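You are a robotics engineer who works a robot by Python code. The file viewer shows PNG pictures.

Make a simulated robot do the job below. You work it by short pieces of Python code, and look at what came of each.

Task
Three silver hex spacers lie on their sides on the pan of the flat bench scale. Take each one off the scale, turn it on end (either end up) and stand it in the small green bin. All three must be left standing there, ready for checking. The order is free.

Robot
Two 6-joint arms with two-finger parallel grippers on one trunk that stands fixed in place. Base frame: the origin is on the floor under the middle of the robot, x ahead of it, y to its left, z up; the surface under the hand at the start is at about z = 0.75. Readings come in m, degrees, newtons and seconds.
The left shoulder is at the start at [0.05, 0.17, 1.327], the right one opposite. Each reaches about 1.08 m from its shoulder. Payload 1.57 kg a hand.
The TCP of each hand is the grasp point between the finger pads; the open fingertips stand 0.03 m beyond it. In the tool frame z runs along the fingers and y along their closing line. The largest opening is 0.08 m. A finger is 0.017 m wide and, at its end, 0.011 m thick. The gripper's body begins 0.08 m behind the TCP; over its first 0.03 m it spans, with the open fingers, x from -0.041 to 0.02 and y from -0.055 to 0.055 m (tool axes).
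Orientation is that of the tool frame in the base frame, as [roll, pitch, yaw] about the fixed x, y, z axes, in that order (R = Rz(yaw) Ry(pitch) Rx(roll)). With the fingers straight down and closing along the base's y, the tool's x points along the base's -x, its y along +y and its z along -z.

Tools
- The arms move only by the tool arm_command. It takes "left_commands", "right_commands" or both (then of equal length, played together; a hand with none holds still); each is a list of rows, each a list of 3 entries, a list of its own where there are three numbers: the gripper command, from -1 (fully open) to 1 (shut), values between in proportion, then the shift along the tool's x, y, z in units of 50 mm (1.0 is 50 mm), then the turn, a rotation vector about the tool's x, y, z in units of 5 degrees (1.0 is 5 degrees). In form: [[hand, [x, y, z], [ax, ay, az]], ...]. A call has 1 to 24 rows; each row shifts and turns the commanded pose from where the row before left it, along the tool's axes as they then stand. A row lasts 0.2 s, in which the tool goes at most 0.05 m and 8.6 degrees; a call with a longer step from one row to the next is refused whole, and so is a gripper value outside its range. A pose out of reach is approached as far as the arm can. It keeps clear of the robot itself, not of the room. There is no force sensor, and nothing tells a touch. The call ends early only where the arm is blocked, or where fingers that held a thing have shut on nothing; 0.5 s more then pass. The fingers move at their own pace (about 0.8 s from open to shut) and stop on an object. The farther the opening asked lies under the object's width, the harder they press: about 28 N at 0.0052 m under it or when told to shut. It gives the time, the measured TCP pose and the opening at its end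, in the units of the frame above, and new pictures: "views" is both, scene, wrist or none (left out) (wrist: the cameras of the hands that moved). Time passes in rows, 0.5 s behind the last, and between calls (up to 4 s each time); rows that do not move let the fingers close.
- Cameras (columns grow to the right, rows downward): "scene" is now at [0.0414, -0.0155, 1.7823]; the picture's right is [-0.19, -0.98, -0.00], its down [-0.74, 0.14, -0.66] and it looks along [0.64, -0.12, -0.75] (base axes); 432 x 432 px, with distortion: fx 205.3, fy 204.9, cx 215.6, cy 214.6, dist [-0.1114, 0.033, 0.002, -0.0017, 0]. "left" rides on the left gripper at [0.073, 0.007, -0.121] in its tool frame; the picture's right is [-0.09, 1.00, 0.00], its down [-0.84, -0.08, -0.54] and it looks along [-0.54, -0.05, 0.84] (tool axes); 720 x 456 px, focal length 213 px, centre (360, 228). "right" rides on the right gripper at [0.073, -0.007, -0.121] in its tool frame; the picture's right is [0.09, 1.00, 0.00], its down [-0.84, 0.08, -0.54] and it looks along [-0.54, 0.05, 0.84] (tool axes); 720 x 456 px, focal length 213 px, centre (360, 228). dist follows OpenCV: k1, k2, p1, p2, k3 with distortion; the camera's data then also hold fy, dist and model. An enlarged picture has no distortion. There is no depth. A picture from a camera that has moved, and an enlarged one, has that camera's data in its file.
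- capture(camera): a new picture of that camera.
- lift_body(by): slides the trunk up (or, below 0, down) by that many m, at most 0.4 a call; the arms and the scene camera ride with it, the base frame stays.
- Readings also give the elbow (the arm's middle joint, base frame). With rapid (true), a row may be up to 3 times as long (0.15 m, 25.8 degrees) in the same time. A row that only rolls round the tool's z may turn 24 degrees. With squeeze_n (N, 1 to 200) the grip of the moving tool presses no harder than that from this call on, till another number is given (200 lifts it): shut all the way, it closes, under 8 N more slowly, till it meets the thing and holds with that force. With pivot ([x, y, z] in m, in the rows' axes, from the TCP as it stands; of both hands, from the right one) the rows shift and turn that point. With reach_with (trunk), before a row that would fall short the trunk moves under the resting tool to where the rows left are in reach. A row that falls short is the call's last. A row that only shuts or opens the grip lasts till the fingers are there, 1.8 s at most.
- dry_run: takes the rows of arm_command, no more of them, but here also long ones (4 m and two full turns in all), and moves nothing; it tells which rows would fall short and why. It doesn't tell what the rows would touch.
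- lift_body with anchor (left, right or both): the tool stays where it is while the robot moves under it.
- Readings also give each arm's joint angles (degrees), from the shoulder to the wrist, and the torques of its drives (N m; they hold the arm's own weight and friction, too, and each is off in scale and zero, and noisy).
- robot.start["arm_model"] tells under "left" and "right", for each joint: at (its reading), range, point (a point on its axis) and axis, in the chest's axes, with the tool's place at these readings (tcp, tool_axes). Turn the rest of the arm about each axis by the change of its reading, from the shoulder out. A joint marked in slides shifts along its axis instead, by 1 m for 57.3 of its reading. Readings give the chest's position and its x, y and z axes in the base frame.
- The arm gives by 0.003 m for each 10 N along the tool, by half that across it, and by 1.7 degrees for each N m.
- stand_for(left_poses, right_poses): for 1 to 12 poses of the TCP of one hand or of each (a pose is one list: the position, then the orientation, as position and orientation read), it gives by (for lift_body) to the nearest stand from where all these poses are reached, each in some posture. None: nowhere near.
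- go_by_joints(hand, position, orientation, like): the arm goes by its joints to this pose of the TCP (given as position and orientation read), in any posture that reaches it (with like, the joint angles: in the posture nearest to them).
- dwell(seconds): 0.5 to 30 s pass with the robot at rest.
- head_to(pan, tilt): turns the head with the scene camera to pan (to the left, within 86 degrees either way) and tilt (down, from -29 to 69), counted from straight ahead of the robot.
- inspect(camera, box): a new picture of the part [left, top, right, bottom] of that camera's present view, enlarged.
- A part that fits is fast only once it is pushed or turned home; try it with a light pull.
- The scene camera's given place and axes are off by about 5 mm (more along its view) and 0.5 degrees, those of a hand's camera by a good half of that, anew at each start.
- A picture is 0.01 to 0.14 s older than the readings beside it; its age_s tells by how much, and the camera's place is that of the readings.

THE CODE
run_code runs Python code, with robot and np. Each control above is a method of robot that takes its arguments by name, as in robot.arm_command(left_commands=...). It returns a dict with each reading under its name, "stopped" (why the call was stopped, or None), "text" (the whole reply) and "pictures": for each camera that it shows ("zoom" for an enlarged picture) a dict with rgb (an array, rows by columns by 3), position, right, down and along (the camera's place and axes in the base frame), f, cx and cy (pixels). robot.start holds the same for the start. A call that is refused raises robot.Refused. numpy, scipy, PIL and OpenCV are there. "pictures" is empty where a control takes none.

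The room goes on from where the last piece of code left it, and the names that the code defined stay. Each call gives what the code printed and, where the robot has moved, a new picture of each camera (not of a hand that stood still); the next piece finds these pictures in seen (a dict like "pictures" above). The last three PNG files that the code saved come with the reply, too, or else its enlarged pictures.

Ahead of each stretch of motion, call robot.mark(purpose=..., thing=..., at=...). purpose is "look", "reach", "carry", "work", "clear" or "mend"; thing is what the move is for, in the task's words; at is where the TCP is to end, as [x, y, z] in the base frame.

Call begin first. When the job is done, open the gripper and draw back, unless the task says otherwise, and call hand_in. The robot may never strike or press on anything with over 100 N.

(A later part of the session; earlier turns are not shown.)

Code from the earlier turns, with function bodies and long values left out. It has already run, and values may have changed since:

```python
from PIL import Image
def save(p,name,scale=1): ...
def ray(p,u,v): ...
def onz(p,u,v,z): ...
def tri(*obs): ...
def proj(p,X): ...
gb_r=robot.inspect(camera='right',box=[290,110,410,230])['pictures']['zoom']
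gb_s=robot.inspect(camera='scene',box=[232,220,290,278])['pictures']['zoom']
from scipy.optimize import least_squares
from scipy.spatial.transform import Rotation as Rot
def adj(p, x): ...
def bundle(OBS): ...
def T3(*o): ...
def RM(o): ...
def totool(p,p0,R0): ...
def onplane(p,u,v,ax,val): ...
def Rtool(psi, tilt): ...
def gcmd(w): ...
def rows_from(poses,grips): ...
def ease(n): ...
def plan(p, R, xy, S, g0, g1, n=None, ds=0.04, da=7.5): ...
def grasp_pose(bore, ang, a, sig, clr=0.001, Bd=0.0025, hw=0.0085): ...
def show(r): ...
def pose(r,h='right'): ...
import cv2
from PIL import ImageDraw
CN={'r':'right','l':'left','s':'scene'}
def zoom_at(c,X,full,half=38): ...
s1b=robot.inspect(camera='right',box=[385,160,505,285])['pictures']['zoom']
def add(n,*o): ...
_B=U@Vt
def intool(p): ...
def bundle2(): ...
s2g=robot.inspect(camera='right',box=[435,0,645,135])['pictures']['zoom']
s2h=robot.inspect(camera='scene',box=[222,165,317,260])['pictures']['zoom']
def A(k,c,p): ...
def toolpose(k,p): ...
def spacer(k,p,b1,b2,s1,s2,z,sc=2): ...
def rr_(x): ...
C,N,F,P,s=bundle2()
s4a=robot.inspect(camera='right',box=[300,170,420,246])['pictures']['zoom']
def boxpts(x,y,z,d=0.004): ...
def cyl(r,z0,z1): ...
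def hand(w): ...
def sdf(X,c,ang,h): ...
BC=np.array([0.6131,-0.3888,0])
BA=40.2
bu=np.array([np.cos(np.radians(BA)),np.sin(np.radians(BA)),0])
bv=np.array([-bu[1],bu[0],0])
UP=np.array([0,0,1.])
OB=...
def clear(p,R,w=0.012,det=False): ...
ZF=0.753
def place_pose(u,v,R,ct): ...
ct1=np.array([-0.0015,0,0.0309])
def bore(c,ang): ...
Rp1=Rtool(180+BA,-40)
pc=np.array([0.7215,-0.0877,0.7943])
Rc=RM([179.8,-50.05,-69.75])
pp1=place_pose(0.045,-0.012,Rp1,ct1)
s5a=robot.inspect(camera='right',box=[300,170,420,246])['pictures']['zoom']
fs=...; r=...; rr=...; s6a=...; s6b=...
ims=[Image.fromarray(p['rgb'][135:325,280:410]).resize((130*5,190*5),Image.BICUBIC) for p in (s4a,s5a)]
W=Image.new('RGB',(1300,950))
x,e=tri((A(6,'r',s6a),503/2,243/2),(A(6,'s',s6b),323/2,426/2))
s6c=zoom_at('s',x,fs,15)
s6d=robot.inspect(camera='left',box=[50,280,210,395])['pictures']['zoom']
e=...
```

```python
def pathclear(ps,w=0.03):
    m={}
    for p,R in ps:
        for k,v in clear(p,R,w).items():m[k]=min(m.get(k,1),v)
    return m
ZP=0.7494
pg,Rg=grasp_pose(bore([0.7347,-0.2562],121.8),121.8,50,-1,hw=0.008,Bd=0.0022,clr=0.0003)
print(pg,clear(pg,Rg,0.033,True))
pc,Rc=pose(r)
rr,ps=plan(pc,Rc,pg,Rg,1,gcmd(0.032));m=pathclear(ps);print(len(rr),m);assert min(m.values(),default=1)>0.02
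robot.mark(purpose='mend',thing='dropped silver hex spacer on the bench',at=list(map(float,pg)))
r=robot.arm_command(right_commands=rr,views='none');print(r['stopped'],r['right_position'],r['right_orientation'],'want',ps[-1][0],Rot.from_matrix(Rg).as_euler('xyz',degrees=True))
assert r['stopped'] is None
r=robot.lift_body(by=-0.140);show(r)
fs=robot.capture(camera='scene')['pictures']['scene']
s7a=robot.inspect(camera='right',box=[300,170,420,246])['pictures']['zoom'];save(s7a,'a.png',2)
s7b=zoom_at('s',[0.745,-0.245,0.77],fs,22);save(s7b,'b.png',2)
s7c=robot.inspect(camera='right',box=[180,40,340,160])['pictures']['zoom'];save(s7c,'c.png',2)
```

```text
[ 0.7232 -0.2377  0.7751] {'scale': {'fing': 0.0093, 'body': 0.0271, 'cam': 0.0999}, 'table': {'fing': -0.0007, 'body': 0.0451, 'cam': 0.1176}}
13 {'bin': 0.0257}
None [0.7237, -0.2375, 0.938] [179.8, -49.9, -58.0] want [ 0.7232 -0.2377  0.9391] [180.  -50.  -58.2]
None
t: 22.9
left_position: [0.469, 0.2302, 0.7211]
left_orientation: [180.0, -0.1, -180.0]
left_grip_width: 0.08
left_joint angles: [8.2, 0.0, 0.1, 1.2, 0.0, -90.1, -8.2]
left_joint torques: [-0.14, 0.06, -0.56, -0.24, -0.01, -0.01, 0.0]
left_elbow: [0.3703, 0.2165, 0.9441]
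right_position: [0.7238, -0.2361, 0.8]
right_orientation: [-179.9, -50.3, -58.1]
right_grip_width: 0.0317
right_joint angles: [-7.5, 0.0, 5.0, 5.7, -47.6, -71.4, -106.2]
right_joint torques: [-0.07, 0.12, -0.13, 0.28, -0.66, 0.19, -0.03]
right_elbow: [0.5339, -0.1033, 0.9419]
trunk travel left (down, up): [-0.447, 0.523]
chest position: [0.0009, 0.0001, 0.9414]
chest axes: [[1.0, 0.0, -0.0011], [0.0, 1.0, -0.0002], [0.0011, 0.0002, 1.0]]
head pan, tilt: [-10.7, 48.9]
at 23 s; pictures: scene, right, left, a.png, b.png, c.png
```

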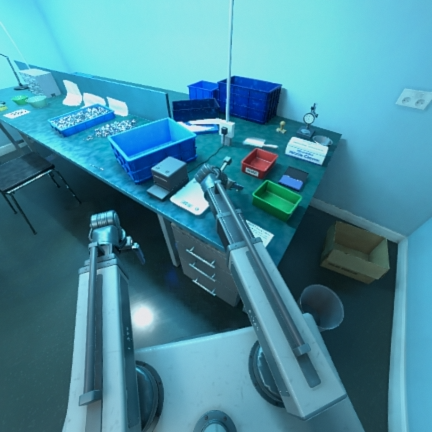

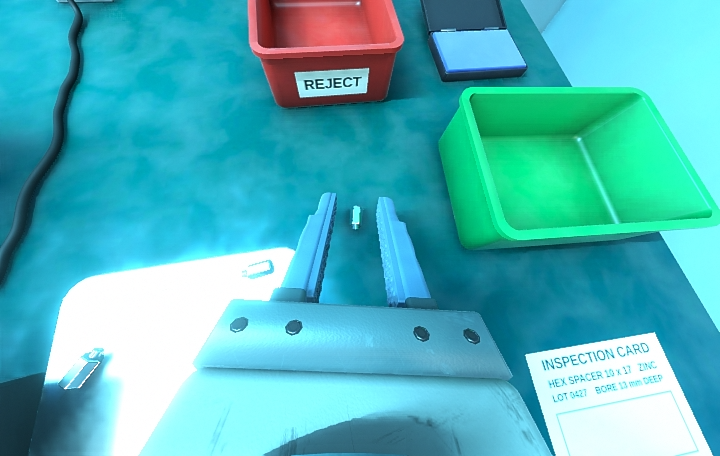

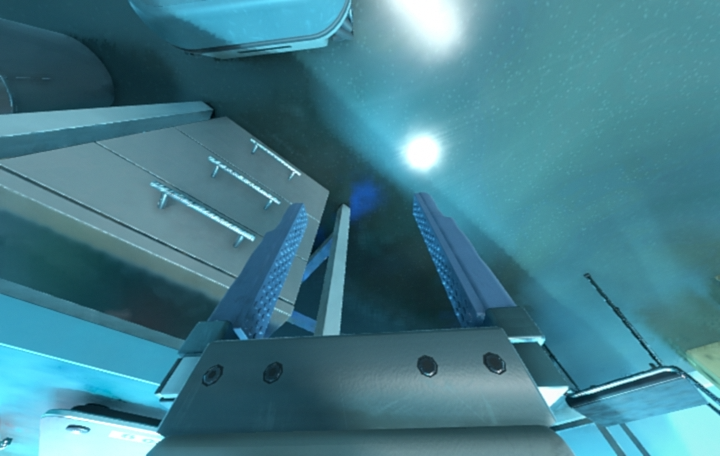

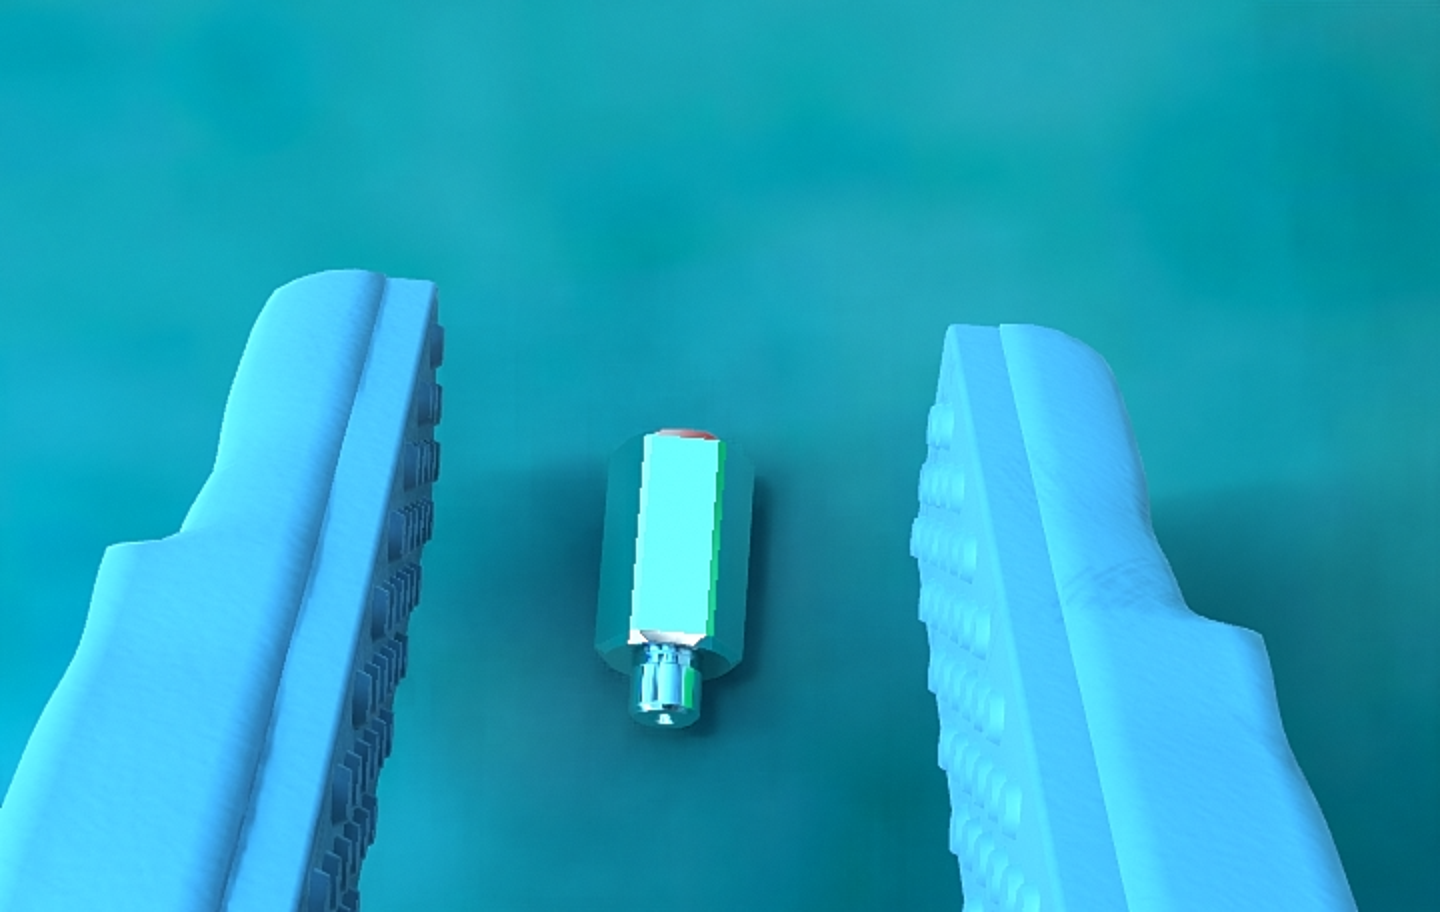

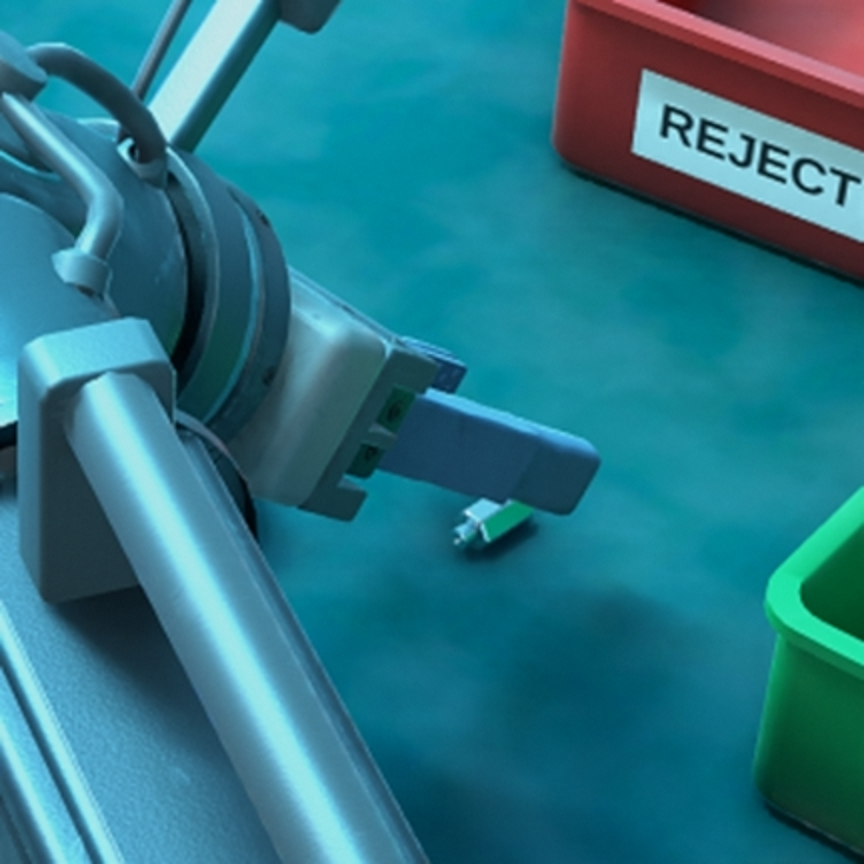

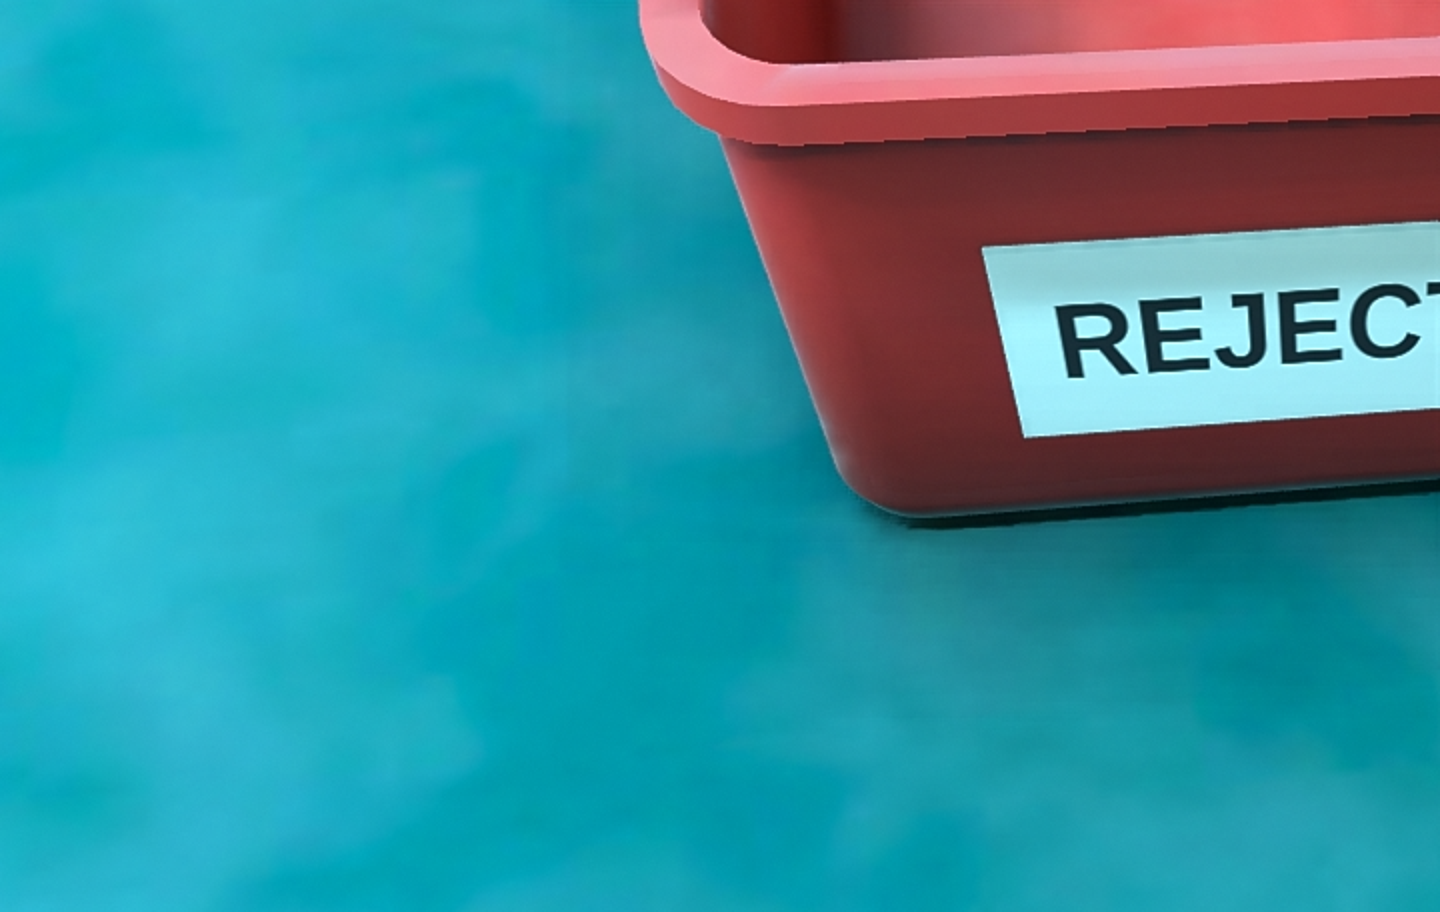

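```python
def find_corners(k,c='r',names=('c1','c2','c3','c4','r1','r2','r3','r4','d1','d2','d3','d4'),fn='c.png'):
    full=robot.capture(camera=CN[c])['pictures'][CN[c]];H,W=full['rgb'].shape[:2];out={};tiles=[]
    for n in names:
        q=adj(full,C[c])
        if (P[n]-q['position'])@q['along']<0.02:continue
        uv=proj(q,P[n])
        if not(5<uv[0]<W-5 and 5<uv[1]<H-5):continue
        z=zoom_at(c,P[n],full,38);u0=proj(adj(z,C[c]),P[n])
        g=cv2.GaussianBlur(cv2.cvtColor(z['rgb'],cv2.COLOR_RGB2GRAY),(0,0),0.8)
        if not(20<u0[0]<g.shape[1]-20 and 20<u0[1]<g.shape[0]-20):continue
        mask=np.zeros_like(g);cv2.circle(mask,tuple(int(t) for t in u0),18,255,-1)
        f=cv2.goodFeaturesToTrack(g,1,0.01,5,mask=mask,blockSize=7)
        if f is None:continue
        f=cv2.cornerSubPix(g,f.astype(np.float32),(8,8),(1,1),(3,40,0.01))[0,0]+0.5
        out[n]=(z,f[0],f[1])
        t=Image.fromarray(z['rgb']).crop((int(u0[0])-30,int(u0[1])-30,int(u0[0])+30,int(u0[1])+30)).resize((240,240),Image.BICUBIC);d=ImageDraw.Draw(t)
        x,y=(f-np.array([int(u0[0])-30,int(u0[1])-30]))*4;d.ellipse((x-3,y-3,x+3,y+3),outline='red');d.text((3,3),n,fill='red');tiles.append(t)
    if tiles:
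        M=Image.new('RGB',(240*min(4,len(tiles)),240*((len(tiles)+3)//4)))
        for i,t in enumerate(tiles):M.paste(t,(240*(i%4),240*(i//4)))
        M.save(fn)
    return out
def pnp(k,c,obs):
    def res(x):
        r=list(x/([.001]*3+[.0022]*3))
        for n,(z,u,v) in obs.items():r+=list((proj(adj(z,C[c]+x),P[n])-[u,v])/0.8)
        return r
    s=least_squares(res,np.zeros(6),x_scale=0.001,loss='soft_l1',f_scale=2);N[(k,c)]=s.x;print('pnp',s.x,dict(zip(obs,s.fun[6:].reshape(-1,2).round(1).tolist())))
ob=find_corners(7);pnp(7,'r',ob)
pt,Rt=toolpose(7,s7a);print('tool',pt,Rot.from_matrix(Rt).as_euler('xyz',degrees=True))
spacer(7,s7a,(610,453),(755,466),(595,647),(743,661),0.7544)
spacer(7,s7a,(646,435),(723,441),(633,629),(710,636),0.7594)
print('A',pt+Rt@[-0.008,0,0.03],'B',pt+Rt@[0.008,0,0.03])
```

```text
pnp [-0.0001 -0.      0.0003 -0.0005 -0.0001  0.0007] {'c1': [0.1, -0.2], 'c2': [-0.2, 0.2], 'r1': [0.2, 0.1], 'r2': [-0.2, 0.3], 'r3': [0.1, -0.2], 'r4': [-0.0, -0.2]}
tool [ 0.724  -0.2365  0.7985] [-179.9612  -50.2336  -58.1065]
centre [ 0.735  -0.2556  0.7544] len 0.0159 w 0.0113 ang 121.8
centre [ 0.735  -0.2555  0.7594] len 0.0156 w 0.0058 ang 121.9
A [ 0.7335 -0.2517  0.7732] B [ 0.7389 -0.2604  0.7855]
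at 23 s; pictures: c.png
```

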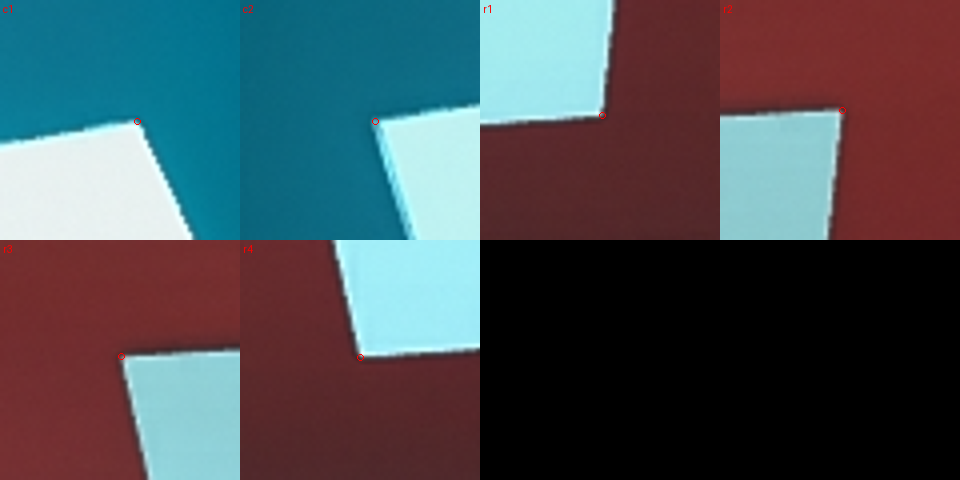

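```python
r=robot.lift_body(by=-0.024);print(r['stopped'],r['right_position'],r['right_orientation'],r['right_joint torques'])
s8a=robot.inspect(camera='right',box=[300,170,420,246])['pictures']['zoom'];save(s8a,'a.png',2)
s8b=zoom_at('s',[0.735,-0.255,0.78],fs,15);save(s8b,'b.png',2)
ob=find_corners(8);pnp(8,'r',ob)
pt,Rt=toolpose(8,s8a);print('tool',pt,Rot.from_matrix(Rt).as_euler('xyz',degrees=True));print('A',pt+Rt@[-0.008,0,0.03],'B',pt+Rt@[0.008,0,0.03])
```

```text
None [0.7221, -0.2378, 0.7766] [-179.9, -50.3, -58.0] [-0.05, 0.13, -0.4, -0.3, -0.31, 0.08, -0.04]
pnp [ 0.0002 -0.      0.0018 -0.0009 -0.0002 -0.0002] {'c1': [0.2, -0.4], 'c2': [-0.2, 0.2], 'r1': [0.5, -0.0], 'r2': [-0.2, 0.7], 'r3': [-0.0, -0.2], 'r4': [-0.1, -0.3]}
tool [ 0.7235 -0.2367  0.7747] [-179.9837  -50.2992  -58.0563]
A [ 0.733  -0.2519  0.7493] B [ 0.7384 -0.2606  0.7617]
at 24 s; pictures: scene, right, left, a.png, b.png, c.png
```

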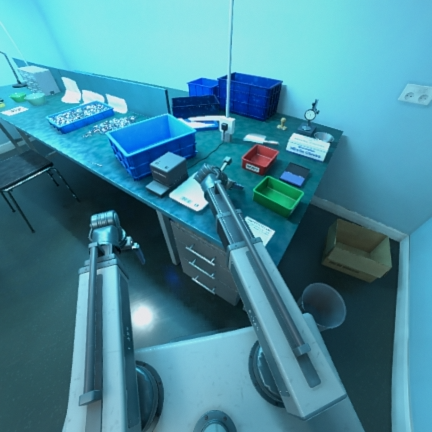

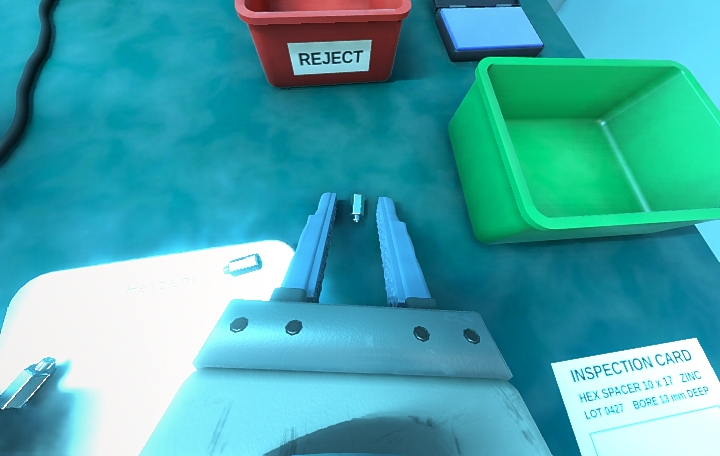

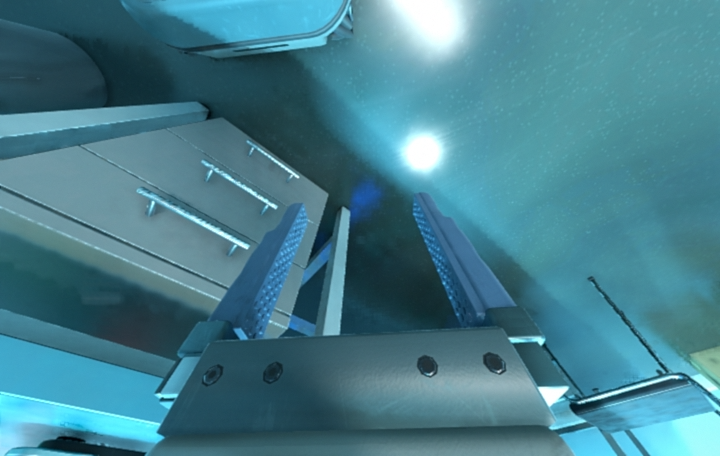

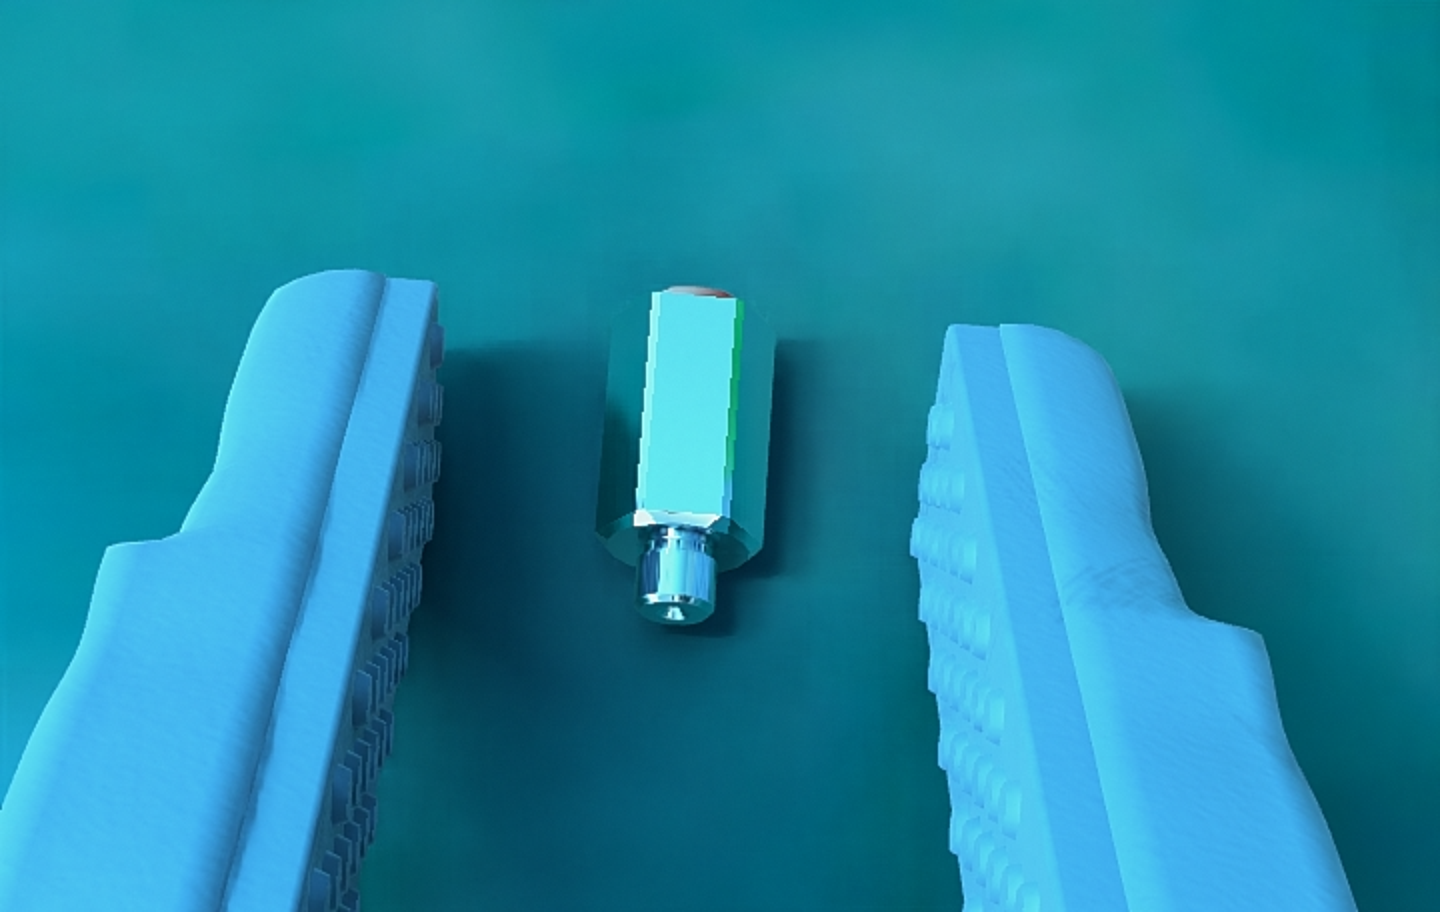

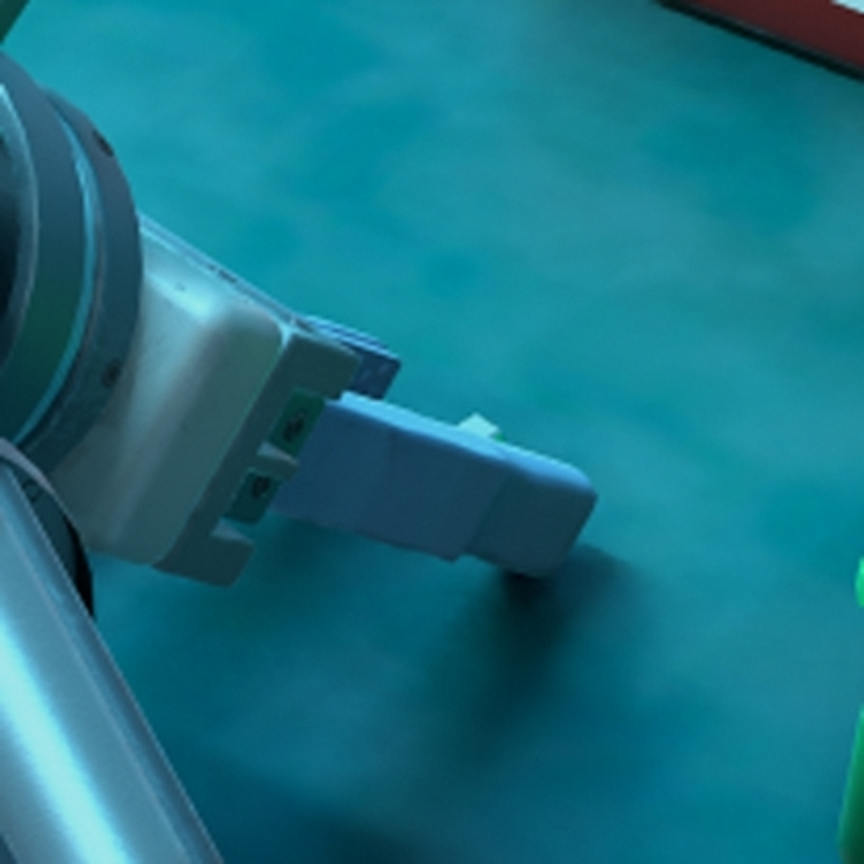

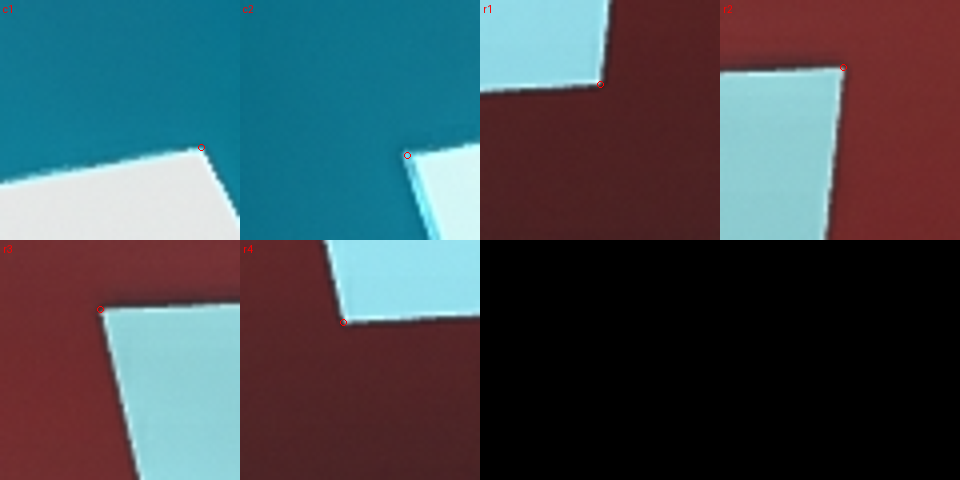

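```python
r=robot.arm_command(right_commands=[[1,[0,0,0],[0,0,0]]],squeeze_n=200,views='none');print(r['stopped'],r['t'],r['right_position'],r['right_orientation'],r['right_grip_width'],r['right_joint torques'])
s9a=robot.inspect(camera='right',box=[300,170,420,246])['pictures']['zoom'];save(s9a,'a.png',2)
```

```text
None 24.8 [0.7223, -0.2355, 0.775] [-179.9, -50.2, -58.0] 0.0104 [0.7, 0.13, -0.82, -0.73, -0.45, -0.15, -0.01]
at 25 s; pictures: scene, right, a.png
```

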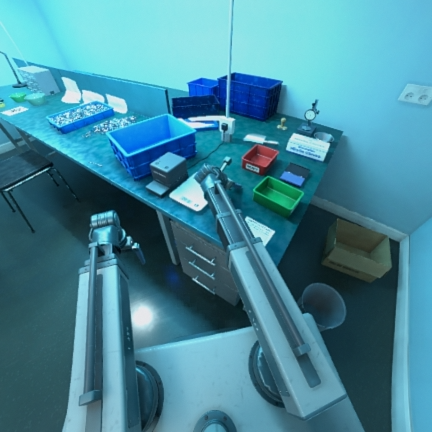

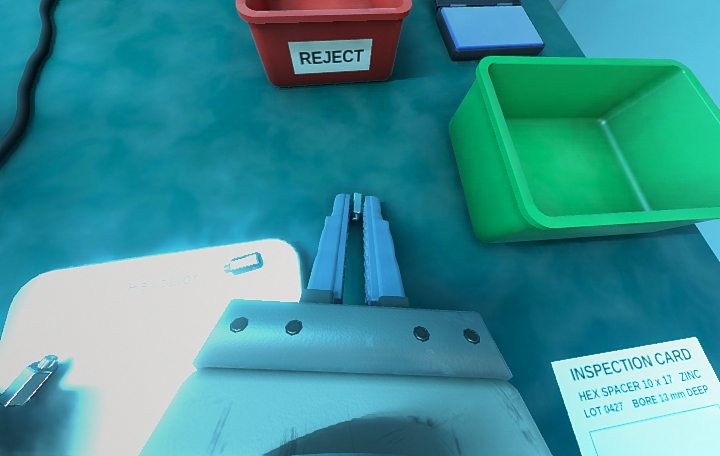

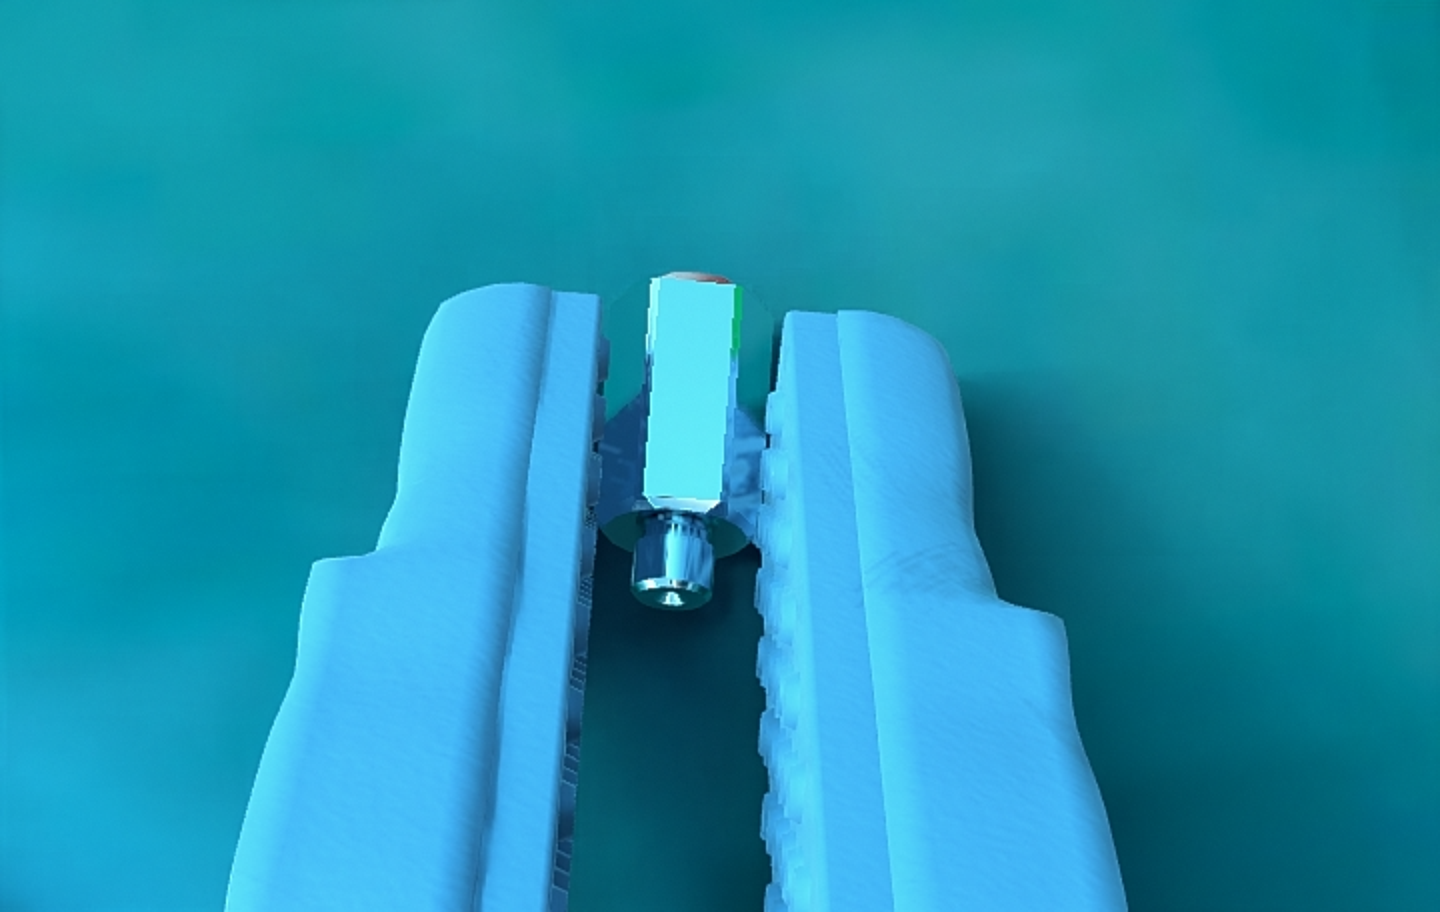

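```python
robot.mark(purpose='carry',thing='silver hex spacer (first) to the small green bin',at=list(map(float,pp1)))
r=robot.lift_body(by=0.160);print(r['stopped'],r['t'],r['right_position'],r['right_orientation'],r['right_grip_width'],r['right_joint torques'])
s10a=robot.inspect(camera='right',box=[300,170,420,246])['pictures']['zoom']
def side(ps,fn='a.png'):
    W=Image.new('RGB',(520*len(ps),800))
    for i,p in enumerate(ps):W.paste(Image.fromarray(p['rgb'][120:320,280:410]).resize((520,800),Image.BICUBIC),(520*i,0))
    W.save(fn)
side([s8a,s9a,s10a])
```

```text
None 27.2 [0.7239, -0.2366, 0.9346] [179.9, -50.1, -58.0] 0.0104 [-0.23, 0.13, -0.27, -0.16, -0.83, 0.23, 0.06]
at 27 s; pictures: scene, right, left, a.png
```

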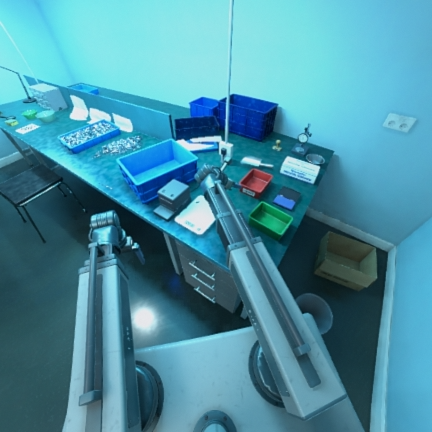

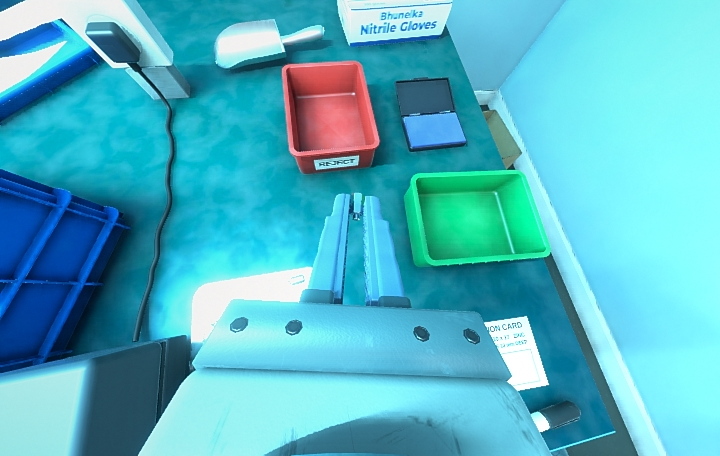

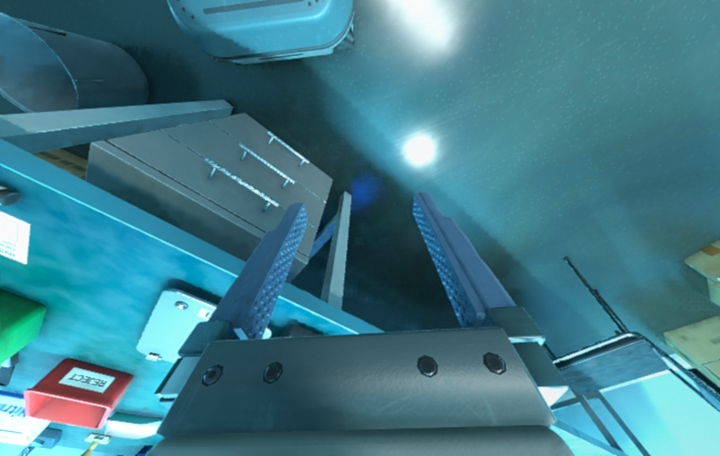

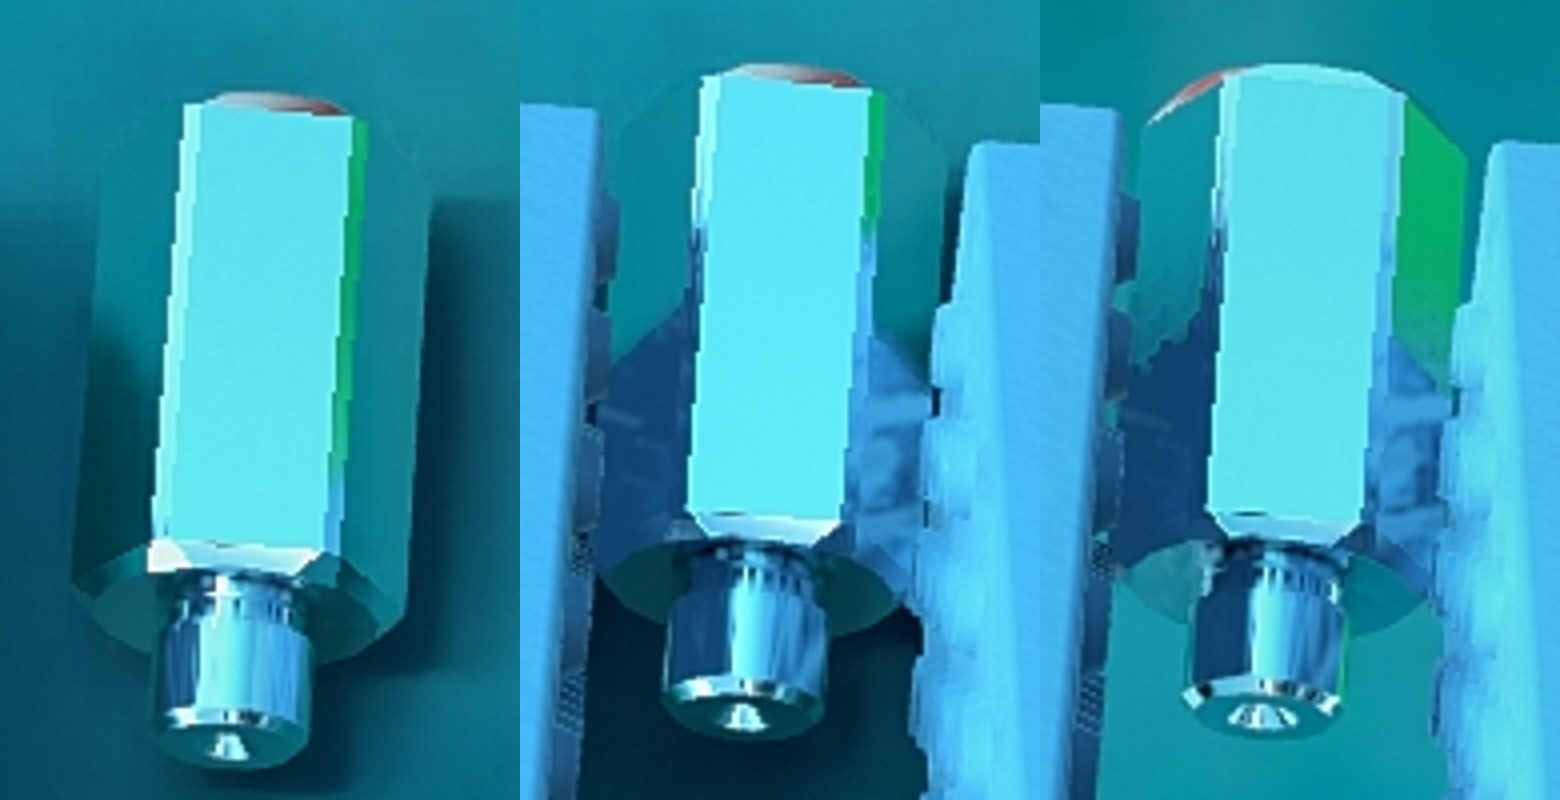

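```python
sdir=lambda a:np.array([np.cos(np.radians(a)),np.sin(np.radians(a)),0])
ct1=Rt.T@(np.array([0.735,-0.2556,0.7544])-0.001*sdir(121.8)-pt);ct1[1]=0;print(ct1)
Rp1=Rtool(180+BA,-39.8);pp1=place_pose(0.045,-0.012,Rp1,ct1)
pc,Rc=pose(r)
rr,ps=plan(pc,Rc,pp1,Rp1,1,1,da=6.2);m=pathclear(ps,0.012);print(len(rr),m);assert min(m.values(),default=1)>0.018
r=robot.arm_command(right_commands=rr,views='both');show(r);print('want',ps[-1][0],Rot.from_matrix(Rp1).as_euler('xyz',degrees=True),pp1)
fs=r['pictures']['scene'];p,R=pose(r)
s11a=robot.inspect(camera='right',box=[300,170,420,246])['pictures']['zoom'];side([s10a,s11a])
s11b=zoom_at('s',p+R@ct1-0.04*UP,fs,36);save(s11b,'b.png',2)
```

```text
[-0.0008  0.      0.0308]
21 {'bin': 0.0223}
None
t: 32.1
left_position: [0.4685, 0.2306, 0.8585]
left_orientation: [180.0, -0.1, -180.0]
left_grip_width: 0.08
left_joint angles: [8.2, 0.0, 0.1, 1.2, 0.0, -90.1, -8.2]
left_joint torques: [-0.05, 0.01, -0.36, 0.0, -0.01, -0.05, 0.0]
left_elbow: [0.369, 0.217, 1.0782]
right_position: [0.638, -0.3824, 0.9076]
right_orientation: [179.8, 39.8, -140.0]
right_grip_width: 0.0104
right_joint angles: [32.2, 0.0, 4.5, 5.1, 38.4, -78.8, -76.2]
right_joint torques: [-0.69, 0.13, 0.1, 0.17, 0.55, 0.12, -0.01]
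right_elbow: [0.4464, -0.4164, 1.0794]
right joints allow a turn about the tool's z of: [240.0, -90.0]
trunk travel left (down, up): [-0.583, 0.387]
chest position: [0.0008, 0.0004, 1.0776]
chest axes: [[1.0, 0.0, -0.001], [0.0, 1.0, 0.0003], [0.001, -0.0003, 1.0]]
head pan, tilt: [-10.7, 48.9]
want [ 0.6397 -0.382   0.9067] [-180.    39.8 -139.8] [ 0.6397 -0.382   0.7846]
at 32 s; pictures: scene, right, a.png, b.png
```

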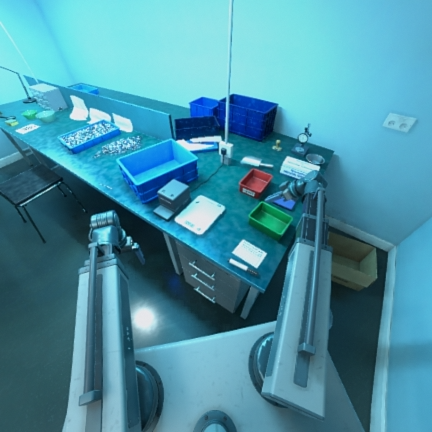

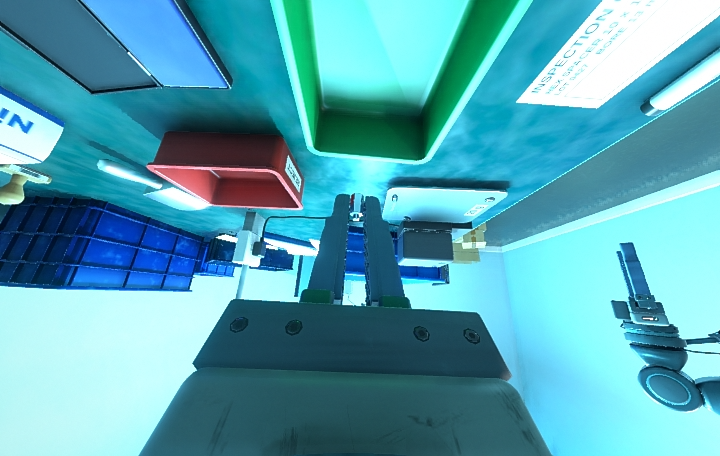

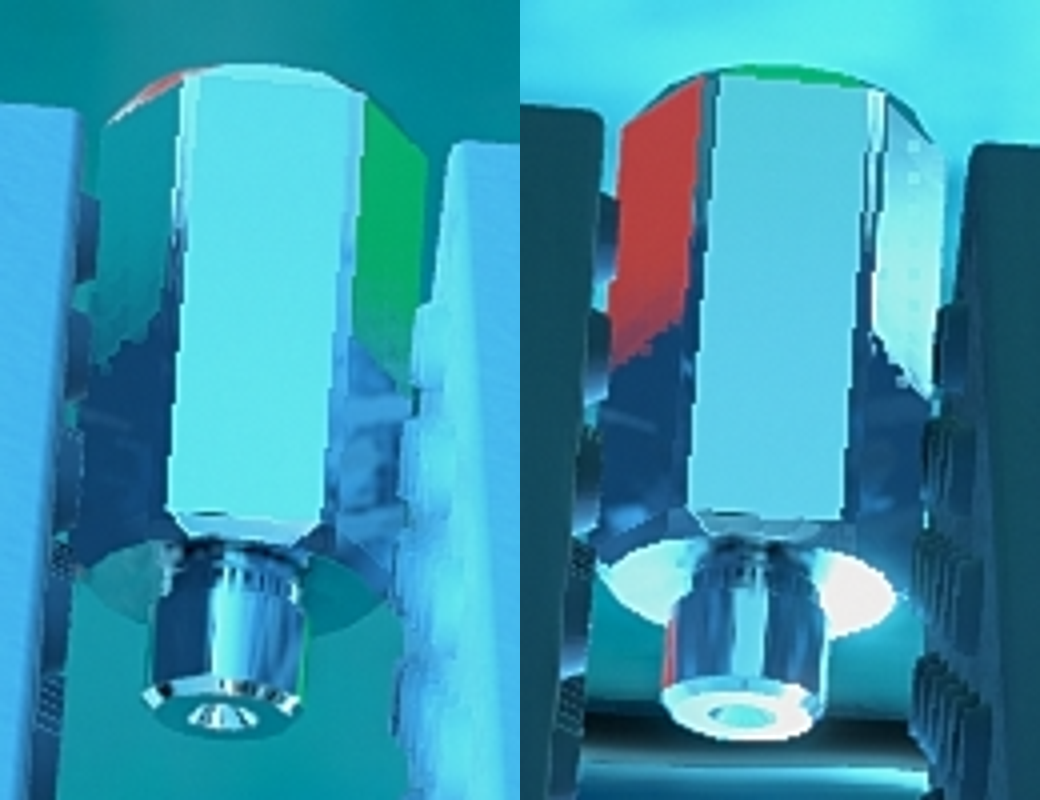

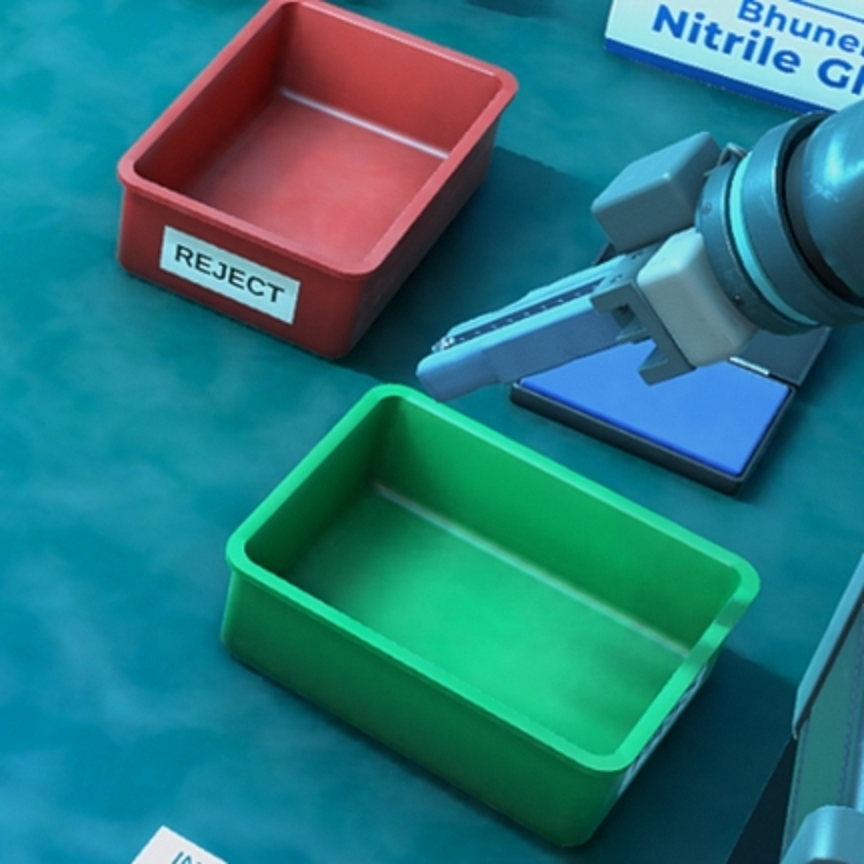

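```python
ob=find_corners(11,names=('c2','c3','r1','r2','r3','r4'));pnp(11,'r',ob)
pt,Rt=toolpose(11,s11a);print('tool',pt,Rot.from_matrix(Rt).as_euler('xyz',degrees=True));cs=pt+Rt@ct1;print('spacer',cs,'bottom',cs[2]-0.0085,'uv',(cs-BC)@bu,(cs-BC)@bv)
def line_in(q,pts,ax):
    # rays as lines in the (ax,z) cross-section
    o=[]
    for u,v in pts:
        a=(onz(q,u/2,v/2,0.75)-BC)@ax;b=(onz(q,u/2,v/2,0.76)-BC)@ax;o.append((a,(b-a)/0.01))
    return np.round(o,4).tolist()
print(line_in(A(0,'r',gb_r),[(470,376),(725,695)],bv))
print(line_in(A(2,'s',s2h),[(400,287),(620,394)],bv))
print(line_in(A(0,'s',gb_s),[(350,281),(620,445)],bv))
print(line_in(A(1,'r',s1b),[(690,141),(760,297)],bu))
print(line_in(A(2,'r',s2g),[(750,372),(870,530)],bu))
s11c=robot.inspect(camera='right',box=[280,50,460,170])['pictures']['zoom'];save(s11c,'a.png',2)
print(clear(pt-0.122*UP,Rt,0.026,True))
```

```text
pnp [-0.0009 -0.0006  0.0002  0.0015  0.0008  0.0031] {'c2': [-1.0, 1.0], 'c3': [0.7, -0.4], 'r1': [-0.2, -1.1], 'r2': [0.1, -0.1], 'r3': [0.0, 0.2], 'r4': [0.3, 0.2]}
tool [ 0.6388 -0.3823  0.9071] [ 179.6674   39.6801 -140.2627]
spacer [ 0.6543 -0.3692  0.8839] bottom 0.8753999394726338 uv 0.044084666501689344 -0.011596597790125422
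[[-0.0567, 0.3127], [-0.0566, 0.3126]]
[[-0.0611, 1.0591], [-0.0616, 1.0598]]
[[-0.0602, 0.6879], [-0.0605, 0.6882]]
[[-0.0831, 0.6666], [-0.0829, 0.6664]]
[[-0.0892, 1.8141], [-0.0905, 1.8205]]
{'bin': {'fing': 0.0163, 'body': 0.0246, 'cam': 0.0222}, 'table': {'fing': 0.0065, 'body': 0.0836, 'cam': 0.0616}}
at 32 s; pictures: c.png, a.png
```

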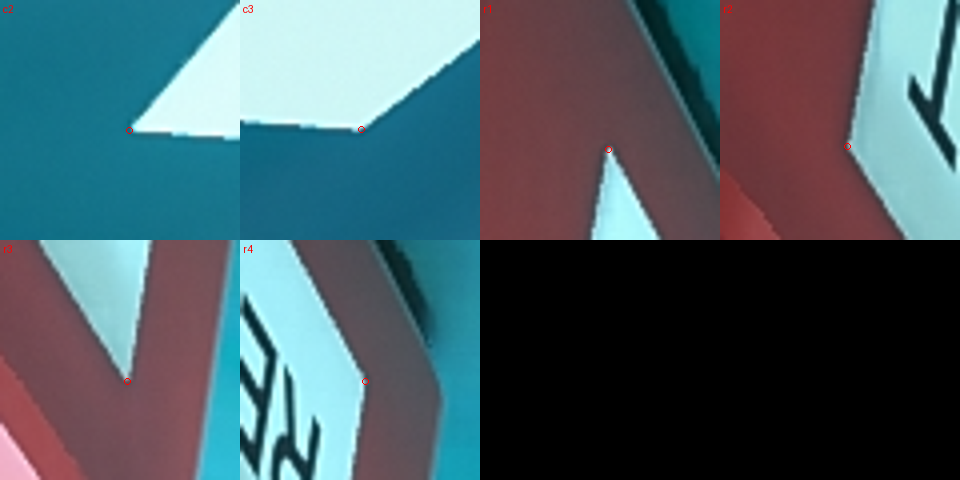

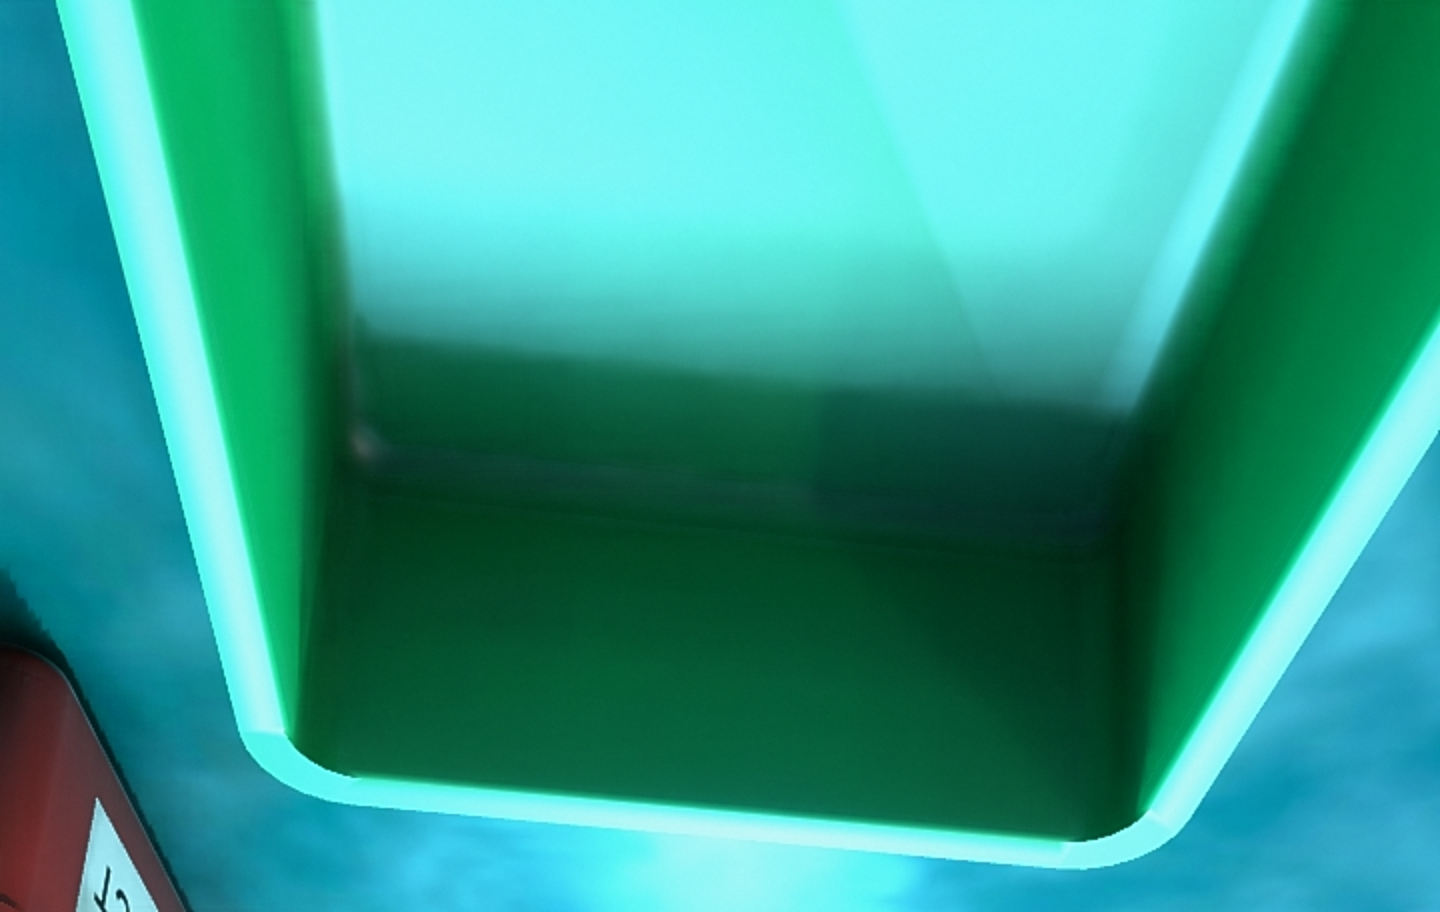

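```python
def brief(r): print(r['stopped'],r['t'],r['right_position'],r['right_orientation'],r['right_grip_width'],r['right_joint angles'],r['right_joint torques'],r['trunk travel left (down, up)'])
r=robot.lift_body(by=-0.1205);brief(r)
fs=robot.capture(camera='scene')['pictures']['scene']
s12a=robot.inspect(camera='right',box=[300,160,420,236])['pictures']['zoom'];save(s12a,'a.png',2)
s12b=zoom_at('s',[0.64,-0.38,0.78],fs,25);save(s12b,'b.png',2)
```

```text
None 34.0 [0.6387, -0.381, 0.7867] [180.0, 39.9, -139.9] 0.0104 [32.2, 0.0, 4.5, 5.1, 38.6, -78.7, -76.2] [-0.45, 0.13, -0.2, -0.16, 0.49, 0.13, 0.03] [-0.463, 0.507]
at 34 s; pictures: scene, right, left, a.png, b.png
```

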